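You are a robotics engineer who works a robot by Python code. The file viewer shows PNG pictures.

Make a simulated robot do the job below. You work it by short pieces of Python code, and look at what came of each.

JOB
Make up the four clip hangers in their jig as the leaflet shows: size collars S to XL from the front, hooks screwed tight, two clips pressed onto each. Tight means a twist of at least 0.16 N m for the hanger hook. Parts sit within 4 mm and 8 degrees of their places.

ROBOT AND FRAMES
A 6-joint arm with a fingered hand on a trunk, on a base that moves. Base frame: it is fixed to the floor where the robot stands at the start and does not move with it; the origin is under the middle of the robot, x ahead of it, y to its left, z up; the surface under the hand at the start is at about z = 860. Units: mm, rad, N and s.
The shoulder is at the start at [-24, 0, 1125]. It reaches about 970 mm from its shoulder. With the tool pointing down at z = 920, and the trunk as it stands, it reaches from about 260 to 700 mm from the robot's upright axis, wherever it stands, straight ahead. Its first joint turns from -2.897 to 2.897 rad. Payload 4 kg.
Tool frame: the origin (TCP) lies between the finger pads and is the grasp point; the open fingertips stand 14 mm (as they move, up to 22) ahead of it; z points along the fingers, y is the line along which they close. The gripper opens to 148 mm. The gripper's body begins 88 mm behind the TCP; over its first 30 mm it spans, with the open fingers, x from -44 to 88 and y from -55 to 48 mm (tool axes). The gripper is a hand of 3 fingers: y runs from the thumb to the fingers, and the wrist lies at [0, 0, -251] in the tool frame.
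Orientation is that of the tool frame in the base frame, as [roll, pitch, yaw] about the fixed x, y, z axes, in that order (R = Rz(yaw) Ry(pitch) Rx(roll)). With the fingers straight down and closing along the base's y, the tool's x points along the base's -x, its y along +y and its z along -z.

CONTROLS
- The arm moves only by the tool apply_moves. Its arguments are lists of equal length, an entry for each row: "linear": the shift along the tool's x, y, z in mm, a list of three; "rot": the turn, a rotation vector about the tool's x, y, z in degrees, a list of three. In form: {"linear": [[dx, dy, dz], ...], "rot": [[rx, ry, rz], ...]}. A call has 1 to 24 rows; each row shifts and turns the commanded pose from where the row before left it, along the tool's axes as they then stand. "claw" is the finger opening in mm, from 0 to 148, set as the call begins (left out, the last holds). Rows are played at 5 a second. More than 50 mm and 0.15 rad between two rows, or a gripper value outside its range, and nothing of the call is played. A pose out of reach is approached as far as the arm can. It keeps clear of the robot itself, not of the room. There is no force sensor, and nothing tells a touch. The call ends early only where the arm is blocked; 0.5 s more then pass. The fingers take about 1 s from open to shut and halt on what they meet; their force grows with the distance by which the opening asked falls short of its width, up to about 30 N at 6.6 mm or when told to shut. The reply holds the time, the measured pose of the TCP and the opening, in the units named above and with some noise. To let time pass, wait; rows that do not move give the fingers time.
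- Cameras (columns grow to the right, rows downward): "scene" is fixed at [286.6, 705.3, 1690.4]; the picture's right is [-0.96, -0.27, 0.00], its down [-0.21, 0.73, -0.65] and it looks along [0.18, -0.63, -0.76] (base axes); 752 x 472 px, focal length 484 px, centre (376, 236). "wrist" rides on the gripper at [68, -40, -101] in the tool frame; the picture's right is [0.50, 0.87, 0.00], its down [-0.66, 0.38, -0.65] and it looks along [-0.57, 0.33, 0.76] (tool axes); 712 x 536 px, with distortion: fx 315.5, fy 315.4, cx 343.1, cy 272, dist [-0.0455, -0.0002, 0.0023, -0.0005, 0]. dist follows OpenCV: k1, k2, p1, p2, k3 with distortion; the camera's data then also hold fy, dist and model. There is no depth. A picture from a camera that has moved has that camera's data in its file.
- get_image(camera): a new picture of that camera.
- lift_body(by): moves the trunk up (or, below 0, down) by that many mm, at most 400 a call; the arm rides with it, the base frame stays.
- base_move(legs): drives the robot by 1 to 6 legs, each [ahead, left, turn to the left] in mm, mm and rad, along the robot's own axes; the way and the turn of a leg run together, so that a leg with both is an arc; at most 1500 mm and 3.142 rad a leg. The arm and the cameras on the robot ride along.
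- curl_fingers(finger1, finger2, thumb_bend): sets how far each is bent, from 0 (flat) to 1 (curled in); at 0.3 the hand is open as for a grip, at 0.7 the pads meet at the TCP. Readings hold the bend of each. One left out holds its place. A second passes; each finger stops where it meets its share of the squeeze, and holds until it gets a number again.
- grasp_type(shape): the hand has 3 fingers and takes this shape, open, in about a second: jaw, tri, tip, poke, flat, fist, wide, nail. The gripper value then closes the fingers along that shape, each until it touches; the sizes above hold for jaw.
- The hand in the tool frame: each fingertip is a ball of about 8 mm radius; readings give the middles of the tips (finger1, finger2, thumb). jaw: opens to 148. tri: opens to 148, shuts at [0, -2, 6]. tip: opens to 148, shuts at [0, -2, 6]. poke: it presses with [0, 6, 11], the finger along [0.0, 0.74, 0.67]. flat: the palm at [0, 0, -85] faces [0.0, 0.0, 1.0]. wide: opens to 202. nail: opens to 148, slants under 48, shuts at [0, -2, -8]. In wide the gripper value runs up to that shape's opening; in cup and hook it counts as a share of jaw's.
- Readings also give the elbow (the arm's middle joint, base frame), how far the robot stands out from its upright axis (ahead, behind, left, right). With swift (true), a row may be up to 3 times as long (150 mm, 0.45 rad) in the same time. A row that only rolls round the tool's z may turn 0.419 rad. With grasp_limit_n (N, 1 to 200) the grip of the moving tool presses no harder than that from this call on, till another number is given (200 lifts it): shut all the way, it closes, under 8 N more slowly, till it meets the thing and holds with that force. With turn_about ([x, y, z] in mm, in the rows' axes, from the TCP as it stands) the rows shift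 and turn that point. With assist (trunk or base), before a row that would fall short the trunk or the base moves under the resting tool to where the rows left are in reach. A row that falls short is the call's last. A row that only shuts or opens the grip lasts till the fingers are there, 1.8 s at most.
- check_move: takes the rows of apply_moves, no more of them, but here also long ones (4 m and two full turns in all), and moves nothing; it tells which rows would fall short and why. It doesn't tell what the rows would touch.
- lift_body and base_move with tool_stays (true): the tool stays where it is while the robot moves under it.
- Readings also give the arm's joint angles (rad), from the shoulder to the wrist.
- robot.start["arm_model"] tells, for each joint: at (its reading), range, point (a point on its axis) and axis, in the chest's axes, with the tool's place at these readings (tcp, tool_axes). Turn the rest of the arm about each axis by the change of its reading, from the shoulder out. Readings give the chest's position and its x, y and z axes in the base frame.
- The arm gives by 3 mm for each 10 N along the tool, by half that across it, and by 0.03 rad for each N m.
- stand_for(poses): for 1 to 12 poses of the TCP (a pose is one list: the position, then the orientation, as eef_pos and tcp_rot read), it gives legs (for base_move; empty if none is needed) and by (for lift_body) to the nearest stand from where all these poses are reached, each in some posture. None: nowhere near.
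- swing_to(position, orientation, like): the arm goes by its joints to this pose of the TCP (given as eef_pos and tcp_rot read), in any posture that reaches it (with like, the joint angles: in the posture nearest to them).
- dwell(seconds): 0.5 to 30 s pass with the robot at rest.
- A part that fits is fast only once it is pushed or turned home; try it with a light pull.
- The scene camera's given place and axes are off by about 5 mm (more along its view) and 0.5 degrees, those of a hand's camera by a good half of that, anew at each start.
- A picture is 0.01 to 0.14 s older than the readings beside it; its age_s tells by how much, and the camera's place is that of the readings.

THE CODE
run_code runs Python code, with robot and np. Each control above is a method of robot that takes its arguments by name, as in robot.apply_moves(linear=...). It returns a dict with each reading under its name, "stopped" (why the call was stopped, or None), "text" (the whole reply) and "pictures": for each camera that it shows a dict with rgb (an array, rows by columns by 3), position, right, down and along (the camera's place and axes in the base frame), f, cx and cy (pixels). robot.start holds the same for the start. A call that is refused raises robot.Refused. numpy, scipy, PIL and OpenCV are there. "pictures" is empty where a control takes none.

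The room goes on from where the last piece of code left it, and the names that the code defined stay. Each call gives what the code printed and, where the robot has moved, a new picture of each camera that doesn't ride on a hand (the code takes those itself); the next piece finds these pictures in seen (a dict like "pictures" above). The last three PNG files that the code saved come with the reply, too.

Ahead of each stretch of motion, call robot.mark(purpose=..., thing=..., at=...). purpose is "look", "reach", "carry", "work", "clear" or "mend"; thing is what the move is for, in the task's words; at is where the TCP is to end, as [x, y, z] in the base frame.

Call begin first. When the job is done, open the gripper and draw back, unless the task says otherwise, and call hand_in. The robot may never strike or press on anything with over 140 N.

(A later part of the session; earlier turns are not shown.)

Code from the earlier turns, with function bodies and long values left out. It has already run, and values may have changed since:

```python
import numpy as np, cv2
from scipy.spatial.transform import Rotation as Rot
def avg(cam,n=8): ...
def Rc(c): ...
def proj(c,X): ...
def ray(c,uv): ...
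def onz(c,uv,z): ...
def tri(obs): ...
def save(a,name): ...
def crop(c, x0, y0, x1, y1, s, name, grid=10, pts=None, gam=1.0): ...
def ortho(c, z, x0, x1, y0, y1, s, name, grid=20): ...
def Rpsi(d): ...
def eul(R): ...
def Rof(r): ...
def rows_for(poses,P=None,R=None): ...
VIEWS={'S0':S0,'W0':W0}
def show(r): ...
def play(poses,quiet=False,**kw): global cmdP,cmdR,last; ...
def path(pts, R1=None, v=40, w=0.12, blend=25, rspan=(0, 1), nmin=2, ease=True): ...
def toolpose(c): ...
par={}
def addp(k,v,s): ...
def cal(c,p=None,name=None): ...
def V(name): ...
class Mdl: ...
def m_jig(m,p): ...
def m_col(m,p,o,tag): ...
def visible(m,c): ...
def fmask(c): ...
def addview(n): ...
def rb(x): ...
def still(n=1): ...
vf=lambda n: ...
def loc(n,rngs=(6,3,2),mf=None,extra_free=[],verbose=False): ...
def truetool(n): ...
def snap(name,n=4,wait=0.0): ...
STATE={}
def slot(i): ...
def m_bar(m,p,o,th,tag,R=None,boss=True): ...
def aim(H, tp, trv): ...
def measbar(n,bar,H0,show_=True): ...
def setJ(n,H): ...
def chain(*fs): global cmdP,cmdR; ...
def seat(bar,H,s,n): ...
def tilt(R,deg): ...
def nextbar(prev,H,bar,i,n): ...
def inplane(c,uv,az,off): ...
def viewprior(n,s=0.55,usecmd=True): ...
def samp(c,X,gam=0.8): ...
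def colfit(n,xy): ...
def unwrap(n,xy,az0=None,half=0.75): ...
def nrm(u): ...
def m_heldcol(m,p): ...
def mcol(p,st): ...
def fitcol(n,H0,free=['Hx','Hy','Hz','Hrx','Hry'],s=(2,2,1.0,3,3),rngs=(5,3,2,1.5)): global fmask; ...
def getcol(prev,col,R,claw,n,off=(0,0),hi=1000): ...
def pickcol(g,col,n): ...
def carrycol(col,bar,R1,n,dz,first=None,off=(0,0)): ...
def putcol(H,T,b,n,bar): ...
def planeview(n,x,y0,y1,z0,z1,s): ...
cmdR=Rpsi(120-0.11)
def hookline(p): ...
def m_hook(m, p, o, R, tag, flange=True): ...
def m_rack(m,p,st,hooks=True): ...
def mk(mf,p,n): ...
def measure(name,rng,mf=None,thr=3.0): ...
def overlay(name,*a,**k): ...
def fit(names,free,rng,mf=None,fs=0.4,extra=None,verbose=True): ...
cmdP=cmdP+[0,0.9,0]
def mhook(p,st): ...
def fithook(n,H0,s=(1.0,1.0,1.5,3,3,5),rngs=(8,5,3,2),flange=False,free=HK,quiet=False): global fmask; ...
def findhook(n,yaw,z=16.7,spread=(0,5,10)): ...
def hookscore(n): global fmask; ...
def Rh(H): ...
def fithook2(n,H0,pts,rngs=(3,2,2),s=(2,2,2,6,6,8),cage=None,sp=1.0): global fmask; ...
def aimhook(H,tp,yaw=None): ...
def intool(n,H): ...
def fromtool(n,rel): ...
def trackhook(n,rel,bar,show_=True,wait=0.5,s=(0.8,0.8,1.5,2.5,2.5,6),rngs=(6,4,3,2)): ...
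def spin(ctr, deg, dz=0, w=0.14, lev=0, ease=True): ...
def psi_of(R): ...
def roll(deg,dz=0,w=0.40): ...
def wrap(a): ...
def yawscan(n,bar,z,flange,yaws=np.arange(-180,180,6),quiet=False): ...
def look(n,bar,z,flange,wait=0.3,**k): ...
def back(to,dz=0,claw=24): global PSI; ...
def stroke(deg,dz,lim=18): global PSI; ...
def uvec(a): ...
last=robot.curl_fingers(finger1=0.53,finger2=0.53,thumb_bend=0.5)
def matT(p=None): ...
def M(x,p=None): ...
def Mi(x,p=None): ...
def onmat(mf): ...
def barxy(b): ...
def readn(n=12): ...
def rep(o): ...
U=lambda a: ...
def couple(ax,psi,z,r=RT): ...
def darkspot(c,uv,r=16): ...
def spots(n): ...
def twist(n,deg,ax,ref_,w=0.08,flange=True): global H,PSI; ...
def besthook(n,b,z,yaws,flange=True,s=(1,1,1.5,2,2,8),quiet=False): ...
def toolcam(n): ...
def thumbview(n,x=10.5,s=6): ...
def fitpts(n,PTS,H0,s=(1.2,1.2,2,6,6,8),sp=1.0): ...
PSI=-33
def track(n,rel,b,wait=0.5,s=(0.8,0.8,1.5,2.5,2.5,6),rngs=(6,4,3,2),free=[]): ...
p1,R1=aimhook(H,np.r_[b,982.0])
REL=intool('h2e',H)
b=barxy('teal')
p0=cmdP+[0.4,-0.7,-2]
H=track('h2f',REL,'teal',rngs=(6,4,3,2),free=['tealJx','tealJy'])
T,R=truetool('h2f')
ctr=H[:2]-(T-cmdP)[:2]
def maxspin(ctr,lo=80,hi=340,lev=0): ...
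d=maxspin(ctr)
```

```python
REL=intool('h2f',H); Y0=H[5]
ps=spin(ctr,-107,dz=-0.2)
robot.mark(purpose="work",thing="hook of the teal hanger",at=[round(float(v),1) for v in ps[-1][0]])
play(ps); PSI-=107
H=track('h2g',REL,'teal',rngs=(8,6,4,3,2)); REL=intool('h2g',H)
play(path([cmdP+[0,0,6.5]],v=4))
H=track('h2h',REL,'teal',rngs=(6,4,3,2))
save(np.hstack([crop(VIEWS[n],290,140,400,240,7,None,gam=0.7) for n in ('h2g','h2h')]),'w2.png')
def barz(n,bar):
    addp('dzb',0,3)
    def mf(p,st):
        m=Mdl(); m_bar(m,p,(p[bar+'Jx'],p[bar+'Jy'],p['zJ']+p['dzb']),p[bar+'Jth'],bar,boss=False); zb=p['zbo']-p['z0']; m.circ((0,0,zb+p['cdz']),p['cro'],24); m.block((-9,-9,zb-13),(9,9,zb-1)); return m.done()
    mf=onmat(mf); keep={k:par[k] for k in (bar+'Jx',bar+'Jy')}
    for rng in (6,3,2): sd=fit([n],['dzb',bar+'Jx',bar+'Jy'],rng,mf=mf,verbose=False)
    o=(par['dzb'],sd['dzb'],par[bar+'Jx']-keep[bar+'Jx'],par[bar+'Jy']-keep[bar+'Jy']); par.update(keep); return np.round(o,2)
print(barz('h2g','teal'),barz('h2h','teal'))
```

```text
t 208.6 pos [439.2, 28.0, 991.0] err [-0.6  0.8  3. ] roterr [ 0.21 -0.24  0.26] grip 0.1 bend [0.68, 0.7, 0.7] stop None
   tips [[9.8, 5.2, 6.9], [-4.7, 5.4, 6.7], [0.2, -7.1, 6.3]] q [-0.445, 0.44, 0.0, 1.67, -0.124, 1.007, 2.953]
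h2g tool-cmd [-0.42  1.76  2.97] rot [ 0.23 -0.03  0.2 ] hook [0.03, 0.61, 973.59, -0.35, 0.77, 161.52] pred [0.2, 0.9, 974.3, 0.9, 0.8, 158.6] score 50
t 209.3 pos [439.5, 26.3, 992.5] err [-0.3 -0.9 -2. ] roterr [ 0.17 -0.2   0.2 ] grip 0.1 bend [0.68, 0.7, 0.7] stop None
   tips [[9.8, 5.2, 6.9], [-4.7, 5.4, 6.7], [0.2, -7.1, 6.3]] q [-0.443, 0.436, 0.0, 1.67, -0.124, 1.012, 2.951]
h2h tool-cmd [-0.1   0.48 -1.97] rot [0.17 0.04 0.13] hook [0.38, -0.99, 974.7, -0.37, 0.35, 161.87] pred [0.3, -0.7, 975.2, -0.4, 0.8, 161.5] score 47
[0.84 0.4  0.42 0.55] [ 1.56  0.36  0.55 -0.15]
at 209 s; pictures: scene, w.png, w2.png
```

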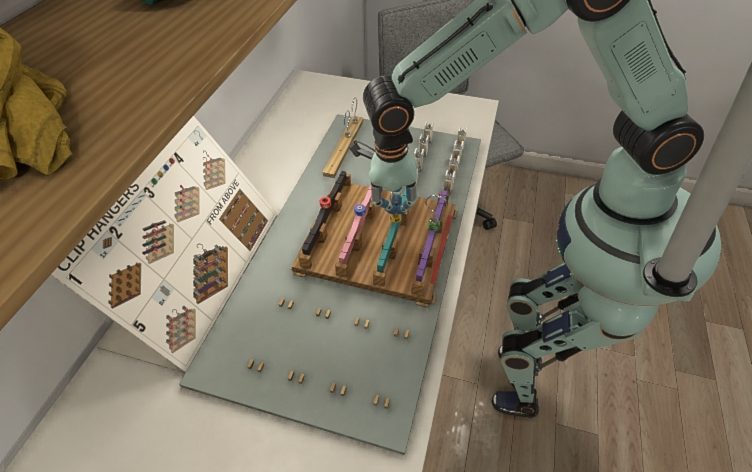

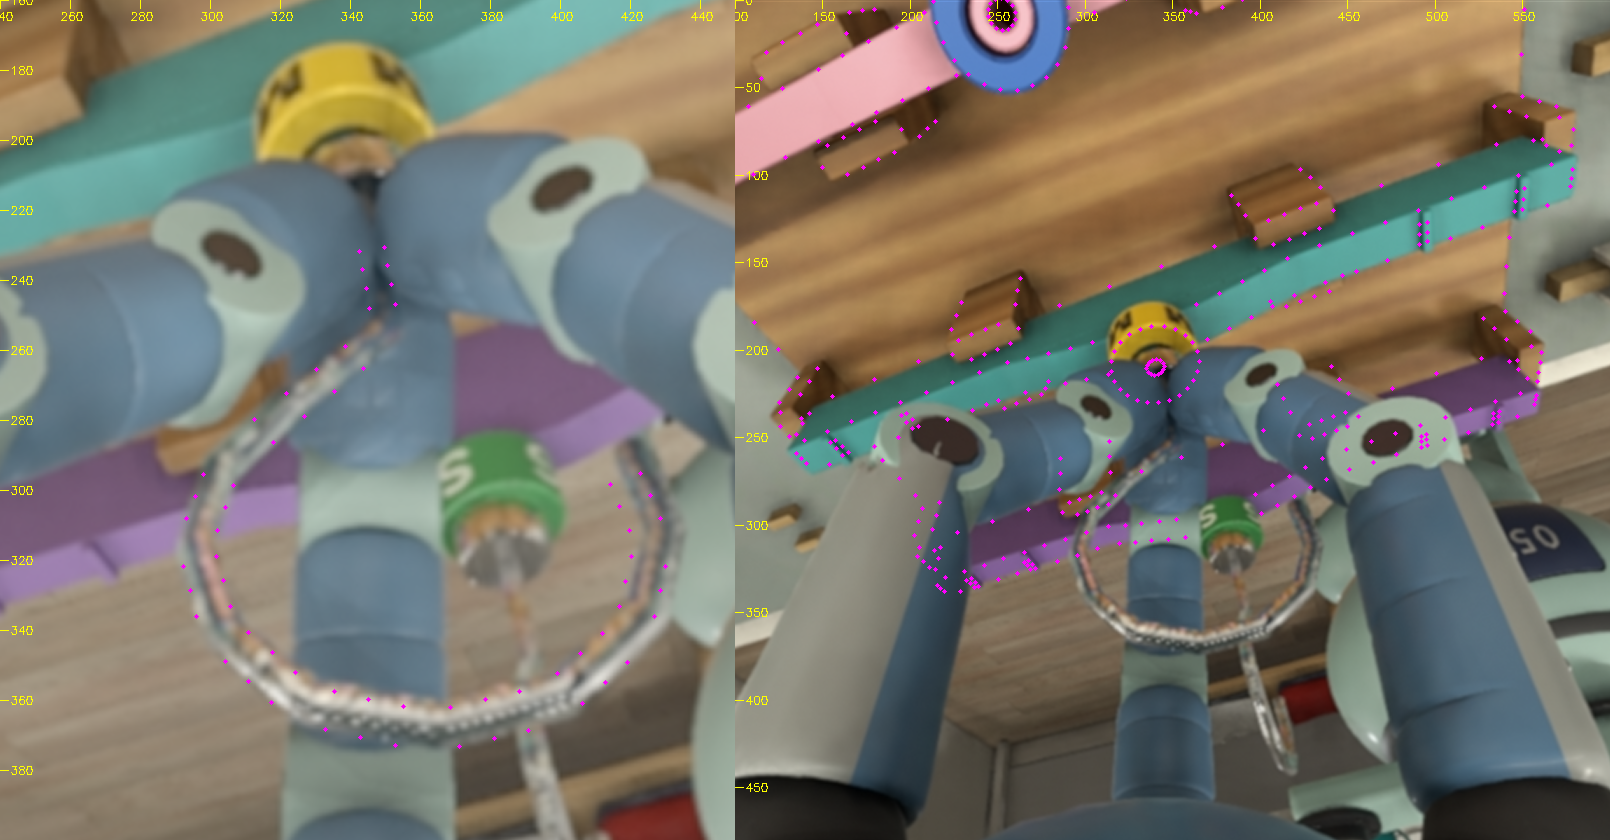

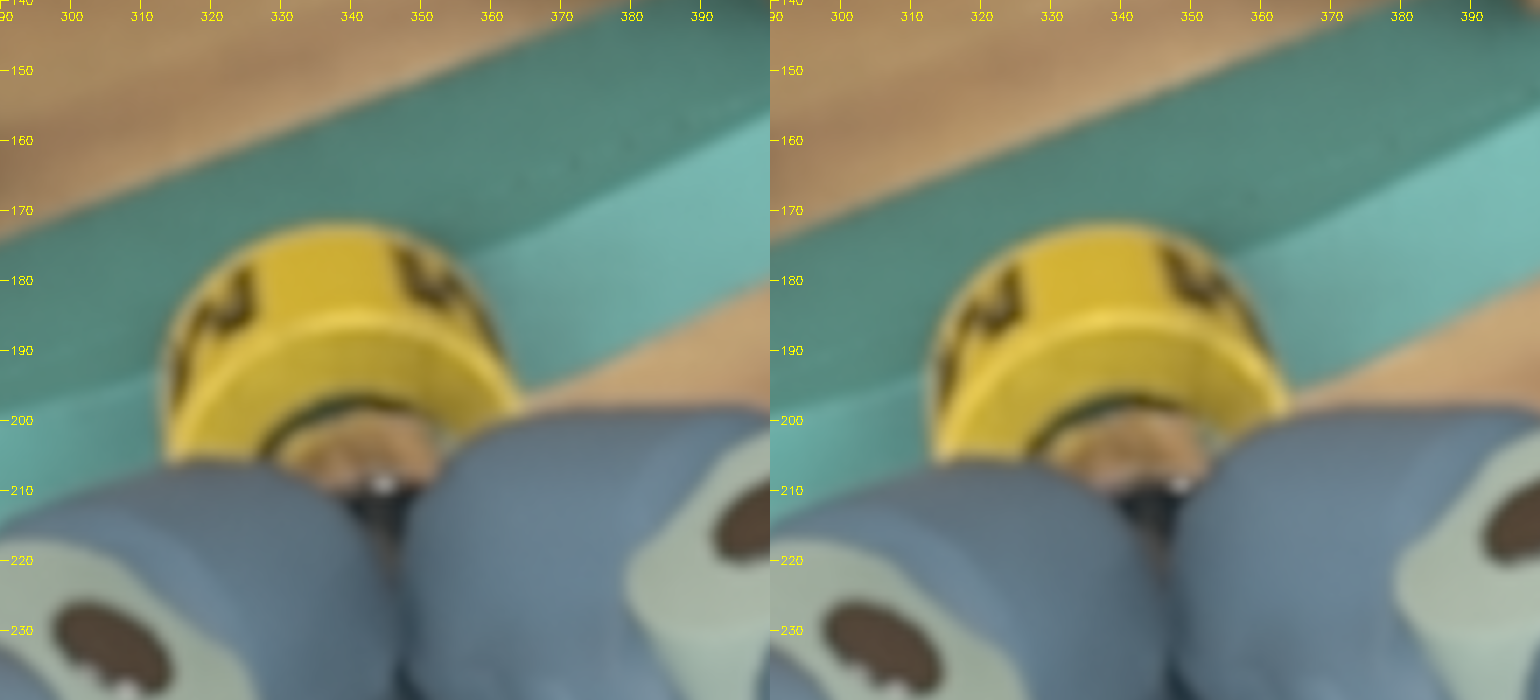

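```python
print([ (j['range']) for j in robot.start['arm_model']['joints']] if 'joints' in robot.start['arm_model'] else robot.start['arm_model'])
q=toolcam('h2h')
def onx(q,uv,x):
    d=ray(q,uv); return q['position']+d*(x-q['position'][0])/d[0]
print(onx(q,darkspot(VIEWS['h2h'],(306,233),14)[:2],10.5),onx(q,darkspot(VIEWS['h2h'],(220,251),26)[:2],10.5))
def fingerline(r):
    rs=[7.1,22.6,27.8,63.4]
    f=lambda v:np.interp(r,rs,v)
    return np.array([[r,-6.3],[f([21.5,33.7,37.7,65]),f([12.5,14.7,15.3,16.7])],[f([44,53,56,68.3]),f([34.5,39.7,41,48])],[40,88]])
def dens(L,n=20): return np.vstack([a+(b-a)*t for a,b in zip(L[:-1],L[1:]) for t in np.linspace(0,1,n)])
W=dens(hookline(par)[1:]); own=np.c_[abs(W[:,1]),W[:,2]]
nb=W@Rot.from_euler('z',93,degrees=True).as_matrix().T+[-80.5,0,0]; nb=np.c_[np.hypot(nb[:,0],nb[:,1]),nb[:,2]]
for zf in (974,971,969):
  for cl in (12,16,20,24):
    o=[]
    for dz in (15,17,19,21):
        F=dens(fingerline(cl/2+8))+[0,dz]
        d1=np.linalg.norm(F[:,None]-own[None],axis=2).min()-11; d2=np.linalg.norm((F+[0,zf-968.3])[:,None]-nb[None],axis=2).min()-11
        o.append((round(d1,1),round(d2,1)))
    print(zf,cl,[(float(a),float(b)) for a,b in o])
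```

```text
{'at': [0.18797, -0.1419, 0.0, 1.95355, 0.02653, 1.19974, -1.7668], 'range': [[-2.86234, 2.86234], [-1.46608, 2.05949], [0.0, 0.0], [0.03491, 2.56563], [-2.86234, 2.86234], [-2.00713, 2.00713], [-3.00197, 3.00197]], 'point': [[30.0, 0.0, -167.5], [30.0, 0.0, 0.0], [14.4, 3.0, 111.2], [15.0, 2.9, 376.0], [129.4, -18.9, 386.6], [353.6, -61.5, 330.5], [362.9, -61.5, 261.1]], 'axis': [[0.0, 0.0, -1.0], [0.1868, 0.9824, 0.0], [0.0, 0.0, 0.0], [0.1868, 0.9824, 0.0], [0.9541, -0.1814, -0.2385], [0.193, 0.9809, 0.0257], [0.1323, -0.0001, -0.9912]], 'slides': [False, False, False, False, False, False, False], 'tcp': [386.8, -61.6, 82.0], 'tool_axes': [[-0.9912, -0.0001, -0.1323], [0.0, 1.0, -0.0001], [0.1323, -0.0001, -0.9912]]}
[ 10.5        -19.8335936  -13.74229202] [ 10.5        -40.44812339 -38.10004324]
974 12 [(2.0, 2.4), (0.6, 2.9), (-0.6, 3.3), (-1.6, 3.9)]
974 16 [(2.9, 1.4), (1.7, 1.9), (0.6, 2.4), (-0.4, 3.1)]
974 20 [(4.0, 0.4), (2.9, 0.9), (1.9, 1.5), (0.8, 2.4)]
974 24 [(5.1, -0.5), (4.1, -0.0), (3.1, 0.8), (2.1, 1.9)]
971 12 [(2.0, 1.8), (0.6, 2.2), (-0.6, 2.6), (-1.6, 3.1)]
971 16 [(2.9, 0.8), (1.7, 1.2), (0.6, 1.6), (-0.4, 2.1)]
971 20 [(4.0, -0.2), (2.9, 0.2), (1.9, 0.7), (0.8, 1.2)]
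971 24 [(5.1, -1.2), (4.1, -0.8), (3.1, -0.3), (2.1, 0.3)]
969 12 [(2.0, 1.3), (0.6, 1.8), (-0.6, 2.2), (-1.6, 2.6)]
969 16 [(2.9, 0.4), (1.7, 0.8), (0.6, 1.2), (-0.4, 1.6)]
969 20 [(4.0, -0.6), (2.9, -0.2), (1.9, 0.2), (0.8, 0.7)]
969 24 [(5.1, -1.6), (4.1, -1.2), (3.1, -0.8), (2.1, -0.3)]
at 209 s; pictures: none, as the robot has not moved
```

```python
STATE['hookteal']='on'
b=barxy('teal'); CX=b+[0.7,-1.0]; ZF=974.0
def unwrap(y,pred): return pred+((y-pred+180)%360-180)
def hookyaw(n,bar,z,pred,flange=True,span=60,wait=0.25):
    c=snap(n,5,wait); loc(n,(4,2)); T,R=truetool(n); b=barxy(bar); keep=par[bar+'Jx'],par[bar+'Jy']
    par[bar+'Jx'],par[bar+'Jy']=b
    try: H=yawscan(n,bar,z,flange,yaws=np.arange(pred-span,pred+span+1,5),quiet=True)
    finally: par[bar+'Jx'],par[bar+'Jy']=keep
    print(n,'tool-cmd',(T-cmdP).round(1),'hook',np.r_[H[:2]-b,H[2:]].round(1).tolist(),'turned',round(Y0-H[5]),'score',round(hookscore(n)),'tips',last['fingertips'])
    return H
def pic(n): return overlay(n,(240,160,450,410),2.4,None,mf=mhook,gam=0.7)
robot.mark(purpose="work",thing="hook of the teal hanger",at=[round(float(v),1) for v in np.r_[CX,ZF+17]])
PSI=round(psi_of(cmdR)); print(PSI)
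play(chain(lambda:path([np.r_[CX,ZF+18]],Rpsi(PSI),v=5,w=0.07,ease=False),lambda:roll(195-PSI)),claw=20); PSI=195
H=hookyaw('h2i','teal',ZF,Y0-104); ims=[pic('h2i')]
stroke(338,-1.0,14); show(last); ZF-=1
H=hookyaw('h2j','teal',ZF,H[5]-325,flange=False); ims.append(pic('h2j')); save(np.hstack(ims),'w.png')
```

```text
-140
t 213.3 pos [439.8, 24.0, 991.0] err [-0.  -0.6 -1. ] roterr [ 0.13 -0.06  0.29] grip 20.8 bend [0.65, 0.65, 0.64] stop None
   tips [[15.6, 8.9, 6.0], [-16.7, 9.2, 6.1], [0.0, -18.2, 6.0]] q [-0.412, 0.38, 0.0, 1.77, -0.065, 0.867, -2.96]
h2i tool-cmd [-0.  -0.1 -2.1] hook [-0.2, -1.1, 973.4, -1.2, -0.4, -195.0] turned 101 score 81 tips [[15.6, 8.9, 6.0], [-16.7, 9.2, 6.1], [0.0, -18.2, 6.0]]
t 218.2 pos [438.1, 23.6, 990.7] err [-1.7 -1.  -0.3] roterr [-0.27  0.27 -0.06] grip 0.0 bend [0.69, 0.69, 0.71] stop None
   tips [[8.8, 2.2, 6.9], [-7.3, 6.7, 7.2], [0.5, -6.8, 4.2]] q [-0.415, 0.386, 0.0, 1.765, -0.07, 0.878, 2.951]
h2j tool-cmd [-0.7  0.5 -1.9] hook [-0.6, -0.4, 972.4, -0.2, -0.7, -517.1] turned 423 score 43 tips [[8.8, 2.2, 6.9], [-7.3, 6.7, 7.2], [0.5, -6.8, 4.2]]
at 218 s; pictures: scene, w.png
```

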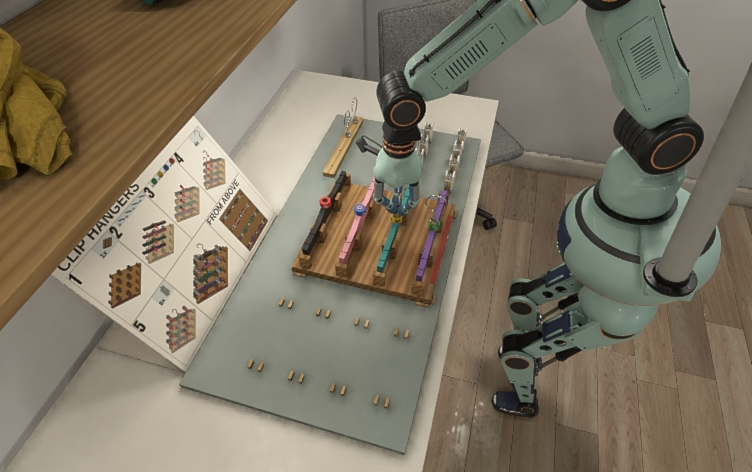

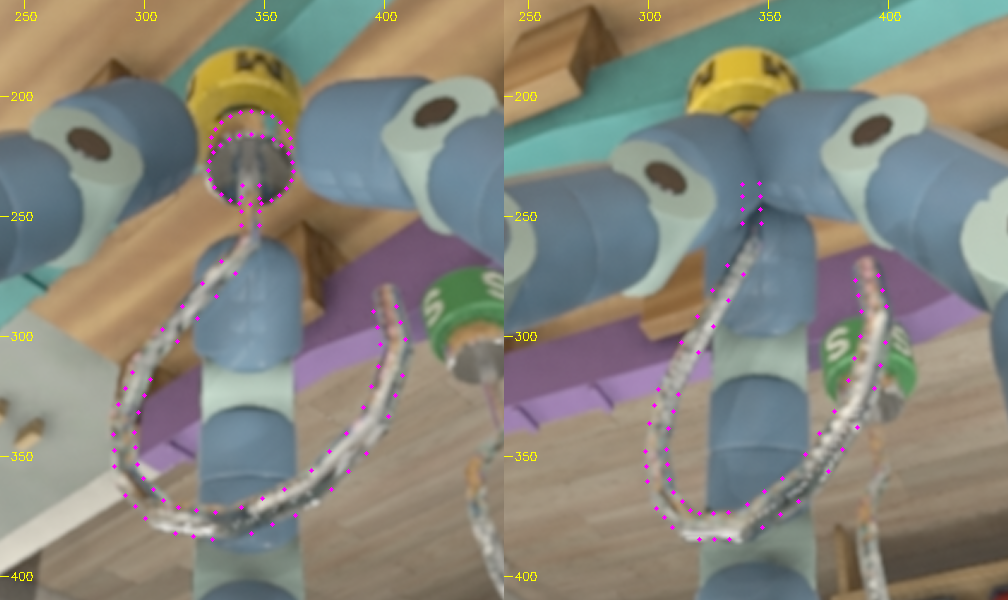

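```python
ims=[]
for k in range(3):
    back(195,0.0,20)
    H=hookyaw('h2k%d'%k,'teal',ZF,H[5],span=30); ims.append(pic('h2k%d'%k)); y=H[5]
    stroke(338,-0.9,14); ZF-=0.95
    H=hookyaw('h2l%d'%k,'teal',ZF,y-322,flange=False,span=40); ims.append(pic('h2l%d'%k))
    t=np.array(last['fingertips'])
    if y-H[5]<295 or t[0,1]<-1 or t[1,0]>-3: print('odd'); break
save(np.vstack([np.hstack(ims[0::2]),np.hstack(ims[1::2])]),'w.png'); print(cmdP,ZF,PSI)
```

```text
h2k0 tool-cmd [ 0.2 -0.1 -2.2] hook [0.1, -0.5, 972.7, -0.1, 0.5, -517.6] turned 423 score 84 tips [[14.4, 8.6, 5.7], [-15.6, 8.9, 5.8], [-0.4, -18.2, 5.5]]
h2l0 tool-cmd [ 0.1  0.4 -2.2] hook [-0.3, -0.6, 971.8, -0.5, 0.0, -839.9] turned 745 score 43 tips [[8.5, 2.8, 6.4], [-8.0, 7.5, 7.3], [0.1, -7.4, 5.7]]
h2k1 tool-cmd [ 0.   0.2 -2.3] hook [0.0, -0.1, 971.4, 0.2, 0.4, -837.8] turned 743 score 72 tips [[14.1, 10.1, 6.2], [-16.0, 9.4, 5.7], [0.4, -18.2, 5.9]]
h2l1 tool-cmd [-1.5  0.4 -2.2] hook [-0.1, -0.1, 971.5, 0.4, -0.6, -1163.9] turned 1070 score 39 tips [[7.3, 3.1, 6.4], [-7.3, 5.7, 6.7], [-0.6, -6.6, 6.3]]
h2k2 tool-cmd [ 0.3  0.1 -2.6] hook [-0.0, -0.2, 970.9, -0.0, 0.8, -1165.6] turned 1071 score 77 tips [[16.3, 9.1, 5.4], [-16.1, 9.0, 5.5], [1.2, -18.1, 5.6]]
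h2l2 tool-cmd [ 0.   0.4 -2.6] hook [-0.4, 0.1, 968.7, 0.3, -0.1, -1475.8] turned 1381 score 51 tips [[9.5, 1.5, 6.4], [-6.8, 8.4, 4.8], [-0.7, -7.0, 4.9]]
[439.81151685  24.64703147 988.3       ] 970.1499999999999 -143
at 247 s; pictures: scene, w.png
```

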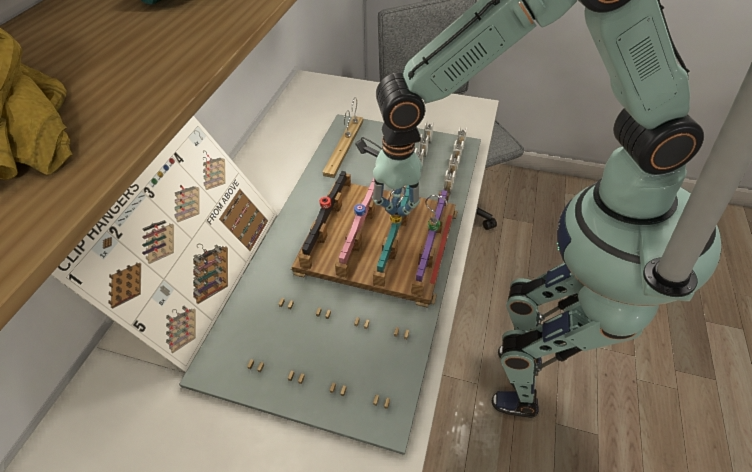

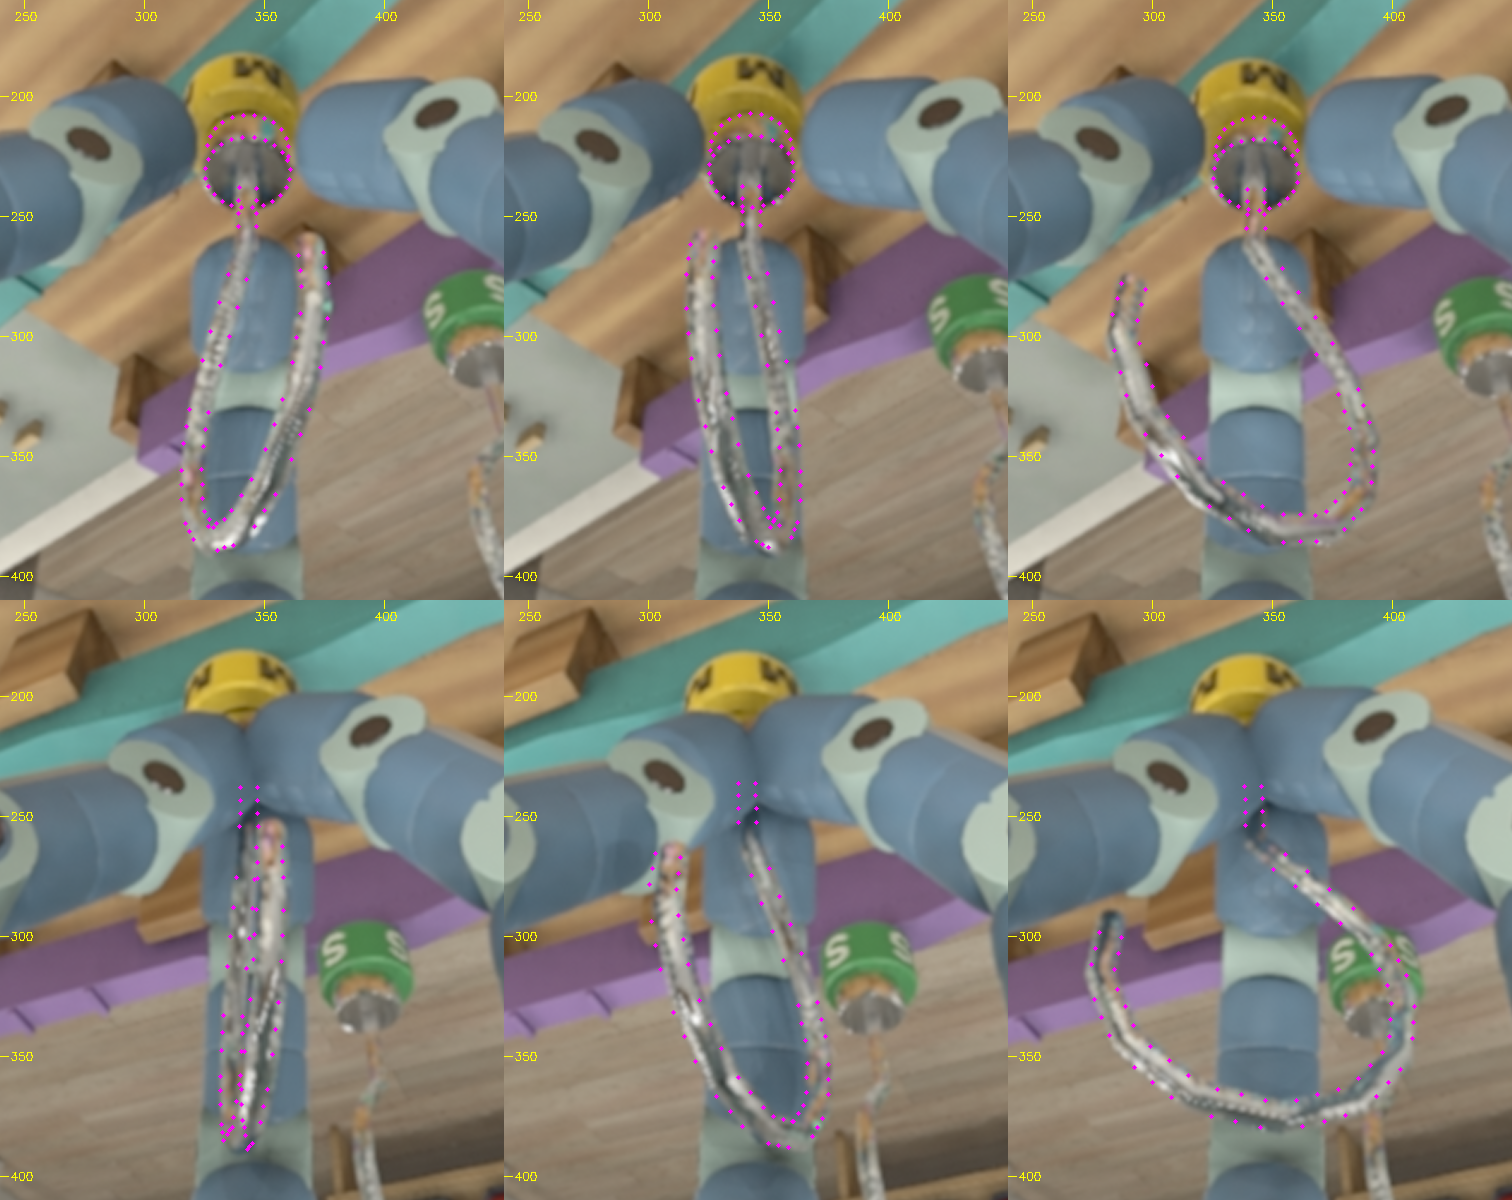

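```python
ims=[]
back(195,0.4,20)
H=hookyaw('h2m','teal',ZF,H[5],span=30); ims.append(pic('h2m')); y=H[5]
stroke(275,-0.7,14); ZF-=0.7
H=hookyaw('h2n','teal',ZF,y-245,flange=False,span=50); ims.append(pic('h2n')); print('followed',y-H[5])
save(np.hstack(ims),'w.png')
```

```text
h2m tool-cmd [-0.1  0.4 -4.3] hook [-0.4, 0.2, 969.4, -0.6, -0.0, -1473.5] turned 1379 score 78 tips [[16.1, 9.1, 5.8], [-16.7, 8.8, 6.3], [0.1, -17.9, 5.8]]
h2n tool-cmd [-0.1  1.3 -2.9] hook [0.5, 0.7, 969.5, 0.6, 1.0, -1731.7] turned 1637 score 47 tips [[9.1, 3.3, 7.6], [-8.0, 7.1, 5.9], [0.3, -5.5, 5.5]]
followed 258.17643945351483
at 255 s; pictures: scene, w.png
```

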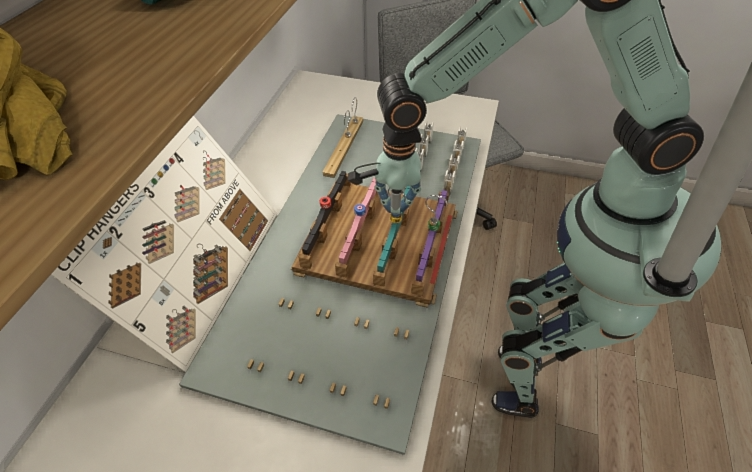

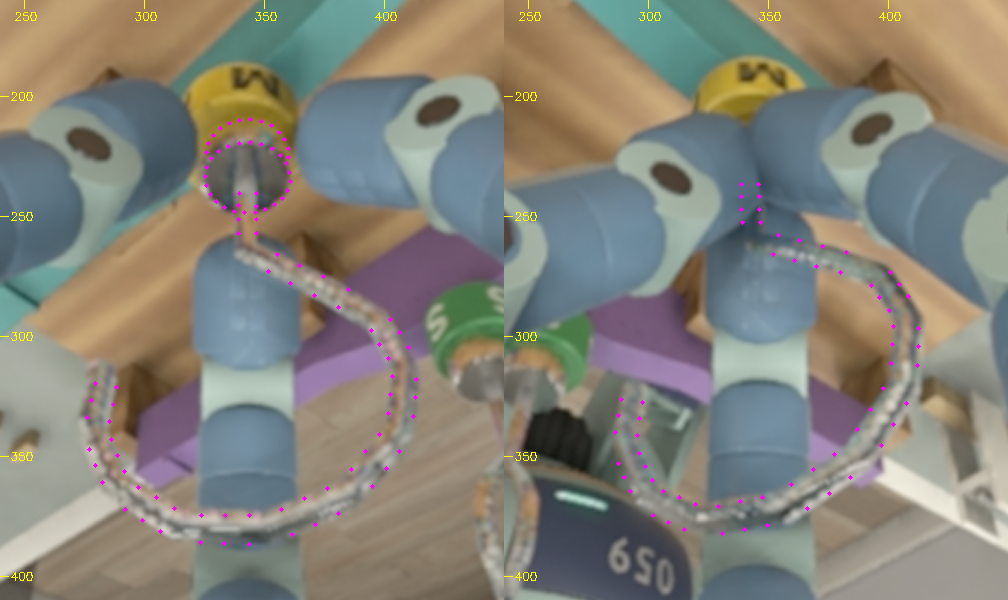

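```python
y=H[5]; play(roll(-63,-0.1,w=0.3)); PSI-=63
H=hookyaw('h2o','teal',ZF,y-50,flange=False,span=40); print('followed',y-H[5], H[5]%360)
save(np.hstack([pic('h2o'),overlay('h2o',(100,0,600,480),1.25,None)]),'w.png')
```

```text
t 256.7 pos [438.8, 25.1, 985.6] err [-1.   0.5 -2.3] roterr [-0.14  0.08  0.35] grip 0.0 bend [0.69, 0.68, 0.7] stop None
   tips [[9.8, 0.8, 5.6], [-7.0, 10.0, 5.7], [0.3, -5.5, 5.5]] q [-0.415, 0.393, 0.0, 1.766, -0.073, 0.866, 2.948]
h2o tool-cmd [ 0.3  0.6 -3.2] hook [0.0, 0.5, 968.6, 1.0, 0.0, -1772.8] turned 1678 score 43 tips [[9.8, 0.8, 5.6], [-7.0, 10.0, 5.7], [0.3, -5.5, 5.5]]
followed 41.057799857354894 27.222500256481226
at 257 s; pictures: scene, w.png
```

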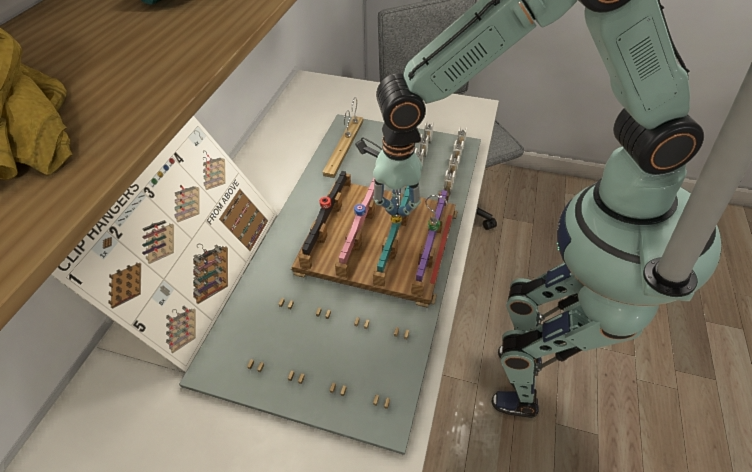

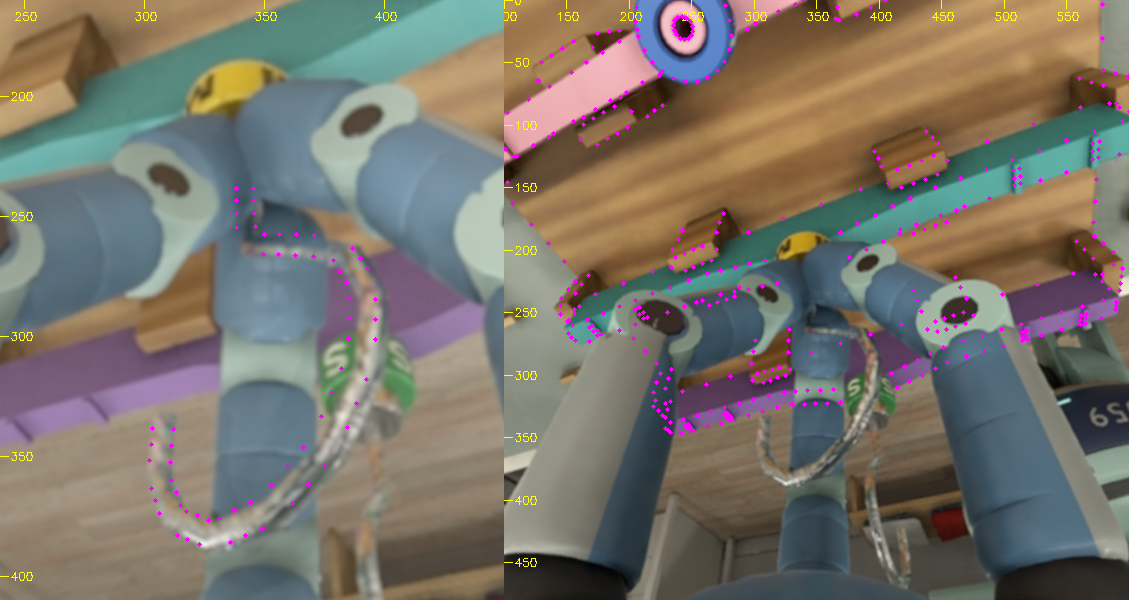

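```python
def fingerline(r):
    rs=[7.1,22.6,27.8,63.4,82]
    f=lambda v:np.interp(r,rs,v)
    return np.array([[r,-6.3],[f([19.8,33.7,37.7,65,79]),f([13.7,14.7,15.3,16.7,17])],[f([40.4,53,56,68.3,74]),f([38.1,39.7,41,48,50])],[38,88]])
def handpts(P,R,claw):
    F=dens(fingerline(claw/2+8),12); out=[]
    for a in (30,150,270):
        out.append(np.c_[F[:,0]*np.cos(np.radians(a)),F[:,0]*np.sin(np.radians(a)),-F[:,1]]@R.T+P)
    return out
def hookpts(xy,z,yaw): return dens(hookline(par),10)@Rot.from_euler('z',yaw,degrees=True).as_matrix().T+np.r_[xy,z]
from scipy.spatial import cKDTree
def clear(ps,claw,obs,rad=11,dz=-2):
    tr=[cKDTree(o) for o in obs]; out=[]
    for P,R in ps:
        hp=handpts(np.array(P)+[0,0,dz],R,claw); out.append([min(t.query(f)[0].min() for f in hp)-rad for t in tr])
    return np.array(out).round(1)
HOOKS={'purple':(barxy('purple'),968.3,93)}
b=barxy('teal'); AX=b+[0.2,-0.3]; th=27.2
ps1=roll(-56-PSI,0.5)
def second():
    p1,R1=couple(AX,-56,1029.3); return path([np.r_[p1[:2],cmdP[2]+22],p1],R1,v=12,blend=10)
ps=chain(lambda:ps1,second)
obs=[hookpts(b,968.6,th),hookpts(*HOOKS['purple'])]
print(clear(ps[:len(ps1)],20,obs).T); print(clear(ps[len(ps1)-1:],39,obs).T); print(np.array([p for p,_ in ps[len(ps1):]]).round(1))
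```

```text
[[ 3.5  4.1  6.   2.1  2.3]
 [ 4.6  7.8 24.9 40.7 37.6]]
[[ 8.1  6.5  3.5  2.8  3.3  3.3  3.3]
 [38.3 36.5 32.2 28.  27.5 28.5 29. ]]
[[ 439.    23.2  991.1]
 [ 436.9   19.4  998.2]
 [ 434.3   14.8 1008.3]
 [ 433.3   13.  1019.6]
 [ 433.3   13.  1026.7]
 [ 433.3   13.  1029.3]]
at 257 s; pictures: none, as the robot has not moved
```

```python
play(still(1)+ps1,claw=20,quiet=True); PSI=-56
play(second(),claw=39)
c=snap('h2p',8,0.3); loc('h2p',(4,2)); T,R=truetool('h2p'); print((T-cmdP).round(2), np.degrees(Rot.from_matrix(R@cmdR.T).as_rotvec()).round(2))
H=besthook('h2p',b,968.6,[20,27,34]); ref=spots('h2p'); print(ref.round(1).tolist())
im0=overlay('h2p',(220,100,460,360),3,None,mf=mhook,gam=0.7); save(im0,'w0.png')
```

```text
t 260.4 pos [433.1, 13.2, 1025.9] err [-0.2  0.2 -3.4] roterr [-0.06 -0.38  0.15] grip 39.7 bend [0.6, 0.6, 0.59] stop None
   tips [[23.6, 14.3, 5.9], [-24.7, 13.8, 6.0], [0.4, -27.8, 6.4]] q [-0.401, 0.307, 0.0, 1.773, -0.068, 0.937, 1.414]
[ 0.29  0.4  -4.12] [-0.22 -0.17  0.04]
h2p hook [438.51, 25.83, 969.55, -0.62, 0.41, 25.44] score 82
[[251.9, 209.8, 194.5], [446.5, 196.2, 185.4], [148.8, 234.1, 1087.9], [526.7, 237.6, 587.8]]
at 260 s; pictures: scene, w0.png
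```

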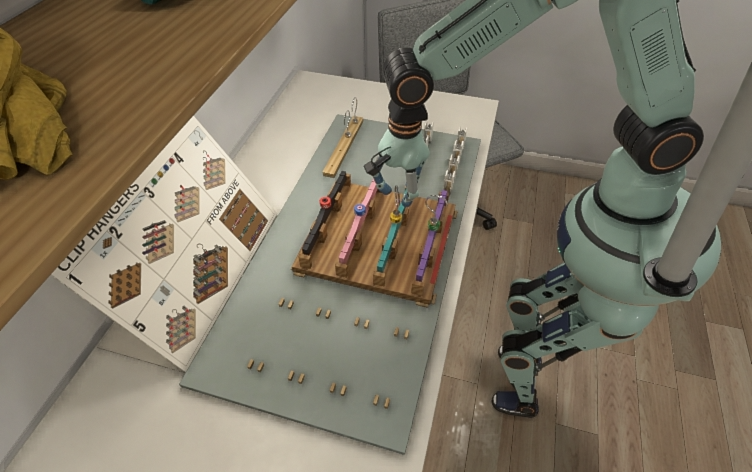

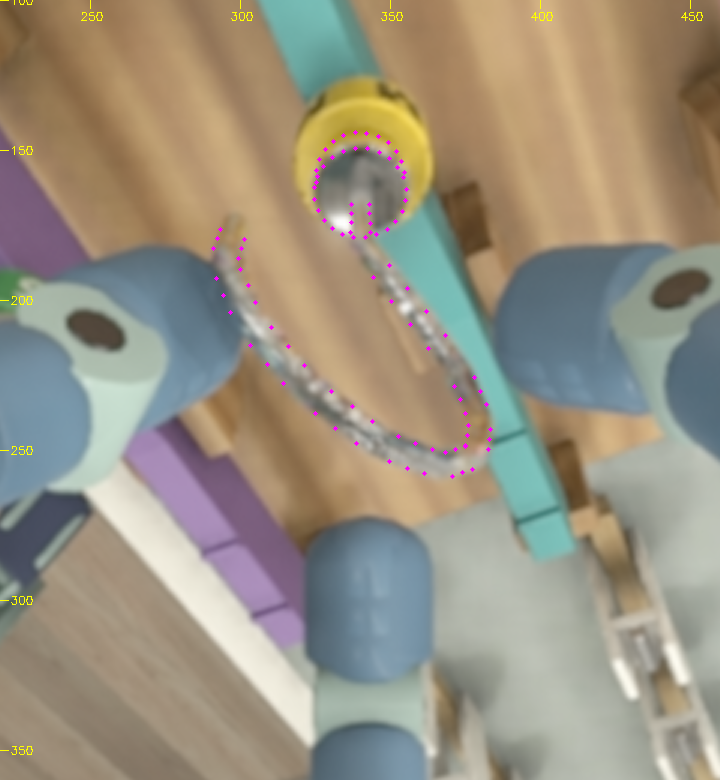

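```python
def twist(n,deg,ax,ref_,dz=0,w=0.10,thing=''):
    global PSI,H
    ps=spin(ax,-deg,dz=dz,w=w); robot.mark(purpose="work",thing=thing,at=[round(float(v),1) for v in ps[-1][0]])
    play(ps); PSI-=deg
    c=snap(n,8,0.4); loc(n,(4,2)); T,R=truetool(n); e=np.degrees(Rot.from_matrix(R@cmdR.T).as_rotvec()); print('PSI',PSI,'tool-cmd',(T-cmdP).round(2), e.round(2))
    H=besthook(n,H[:2],H[2],[PSI+97,PSI+101,PSI+106]); print('yaw-psi',round((H[5]-PSI)%360,1),'spots',(spots(n)-ref_)[:,:2].round(1).tolist())
    save(np.hstack([overlay(n,(220,100,460,360),3,None,mf=mhook,gam=0.7),crop(c,220,100,460,360,3,None,gam=0.7)]),'w.png'); return e[2]
twist('h2q',30,AX+[-0.3,-0.2],ref,dz=1.8,thing='hook of the teal hanger')
```

```text
t 262.5 pos [427.0, 17.0, 1027.4] err [-1.  -0.5 -3.7] roterr [ 0.1  -0.11  0.53] grip 38.0 bend [0.58, 0.6, 0.6] stop None
   tips [[25.9, 14.4, 7.5], [-24.7, 13.8, 6.0], [-0.6, -27.2, 6.2]] q [-0.414, 0.298, 0.0, 1.784, -0.065, 0.935, 1.939]
PSI -86 tool-cmd [-0.33 -0.01 -4.76] [ 0.3  -0.07  0.41]
h2q hook [438.89, 25.74, 968.84, 0.09, 1.56, 16.7] score 89
yaw-psi 102.7 spots [[2.8, 0.3], [4.5, -5.5], [5.7, 0.8], [4.7, -3.0]]
at 262 s; pictures: scene, w.png
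```

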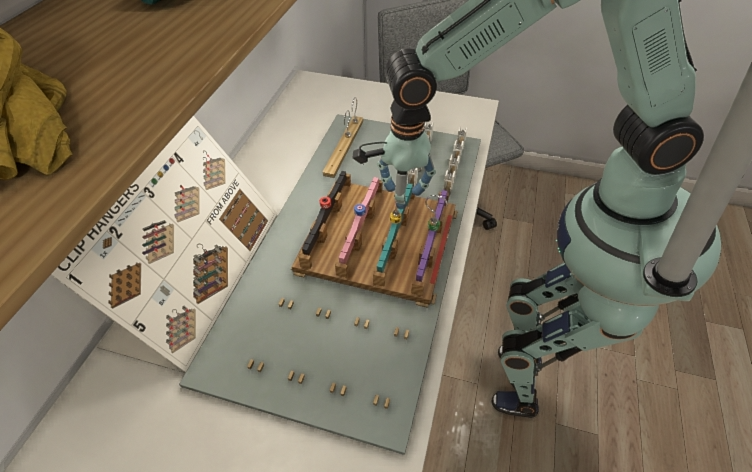

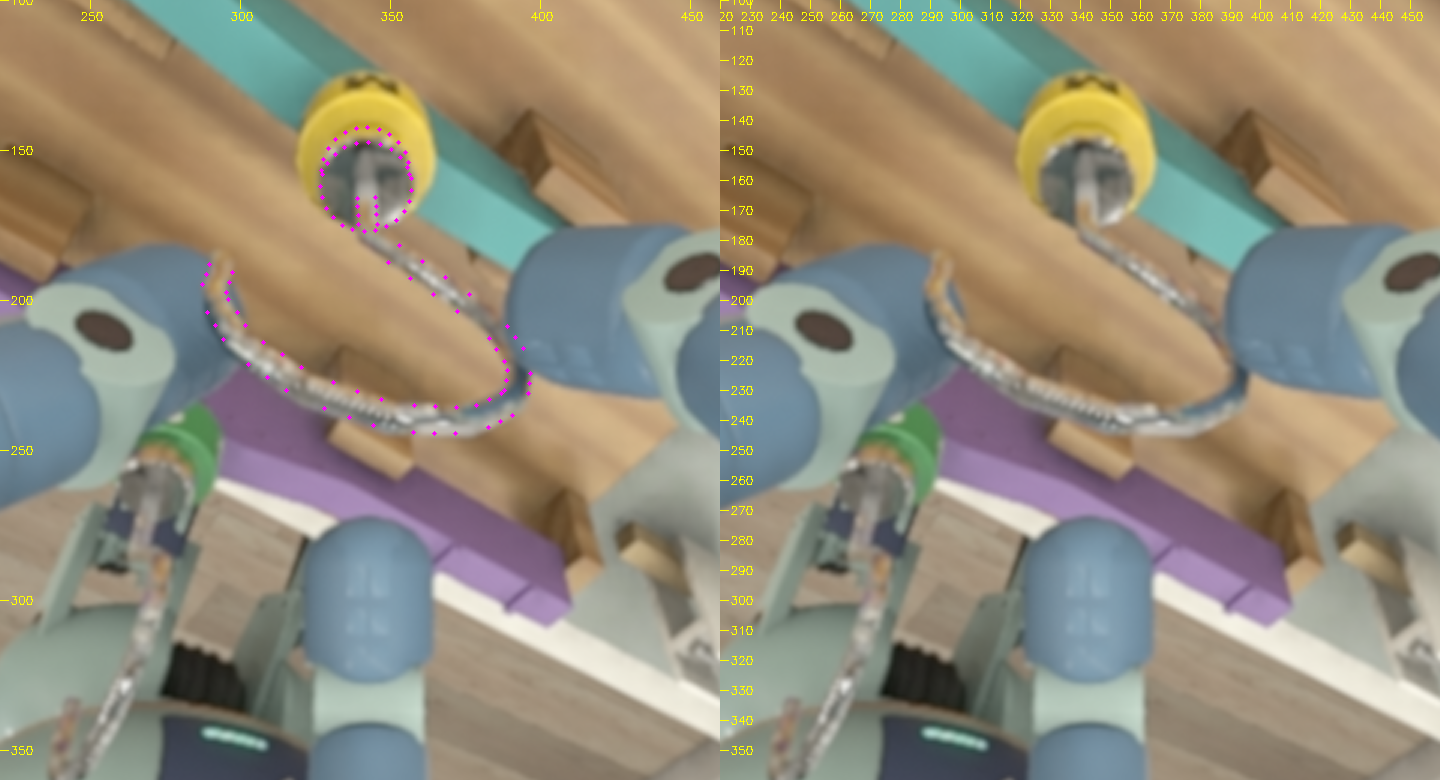

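```python
twist('h2r',8,AX+[-0.3,-0.2],ref,thing='hook of the teal hanger',w=0.08)
```

```text
t 263.7 pos [426.2, 20.2, 1027.7] err [-0.8  1.1 -3.4] roterr [ 0.14 -0.12  0.22] grip 39.5 bend [0.59, 0.6, 0.59] stop None
   tips [[23.4, 14.0, 6.2], [-24.7, 13.8, 6.0], [-0.6, -27.7, 6.2]] q [-0.417, 0.298, 0.0, 1.782, -0.065, 0.937, 2.087]
PSI -94 tool-cmd [-0.11  0.28 -4.77] [ 0.19 -0.06  0.23]
h2r hook [438.97, 26.1, 969.33, -0.05, 1.07, 6.78] score 86
yaw-psi 100.8 spots [[0.6, 0.4], [1.6, -2.2], [0.8, 0.1], [1.5, -1.2]]
at 264 s; pictures: scene, w.png
```

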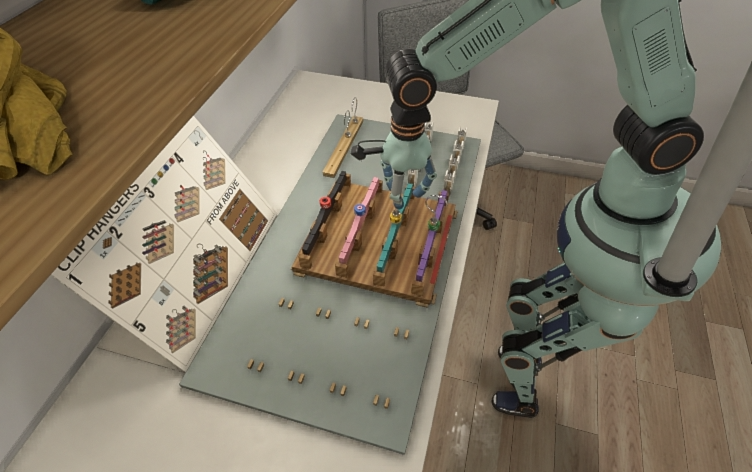

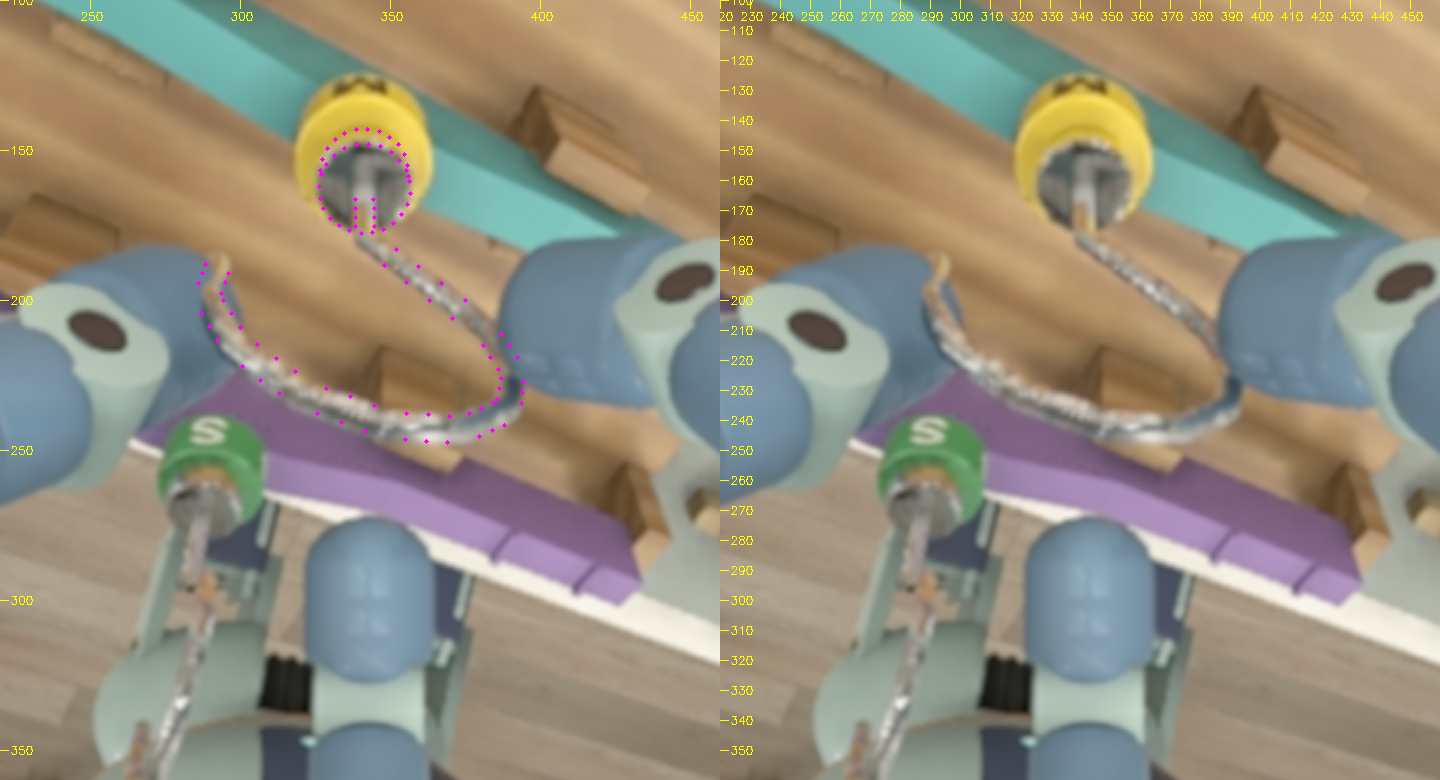

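```python
c=snap('h2s',8); loc('h2s',(4,2)); T,R=truetool('h2s'); print((T-cmdP).round(2), np.degrees(Rot.from_matrix(R@cmdR.T).as_rotvec()).round(2))
H=besthook('h2s',H[:2],H[2],[H[5]]); print((spots('h2s')-ref)[:,:2].round(1).tolist())
save(np.hstack([crop(VIEWS[n],300,110,390,200,6,None,gam=0.7) for n in ('h2p','h2q','h2r')]),'w.png')
save(np.hstack([crop(VIEWS[n],300,110,390,200,6,None,gam=0.7) for n in ('m3','m6','m7')]),'w2.png')
# jig pose check
for n in ['h2p','h2q','h2r']: print(n,[round(par[k],2) for k in vf(n)])
```

```text
[-0.11  0.29 -4.76] [ 0.19 -0.06  0.23]
h2s hook [439.07, 26.18, 968.91, 1.33, -0.73, 4.41] score 78
[[0.6, 0.4], [1.6, -2.2], [0.8, 0.1], [1.5, -1.2]]
h2p [np.float64(-0.9), np.float64(1.75), np.float64(0.12), np.float64(0.12), np.float64(0.0), np.float64(0.01)]
h2q [np.float64(-1.22), np.float64(-1.42), np.float64(0.05), np.float64(-0.05), np.float64(0.11), np.float64(0.07)]
h2r [np.float64(-0.06), np.float64(0.67), np.float64(0.42), np.float64(0.03), np.float64(0.12), np.float64(0.1)]
at 264 s; pictures: w.png, w2.png
```

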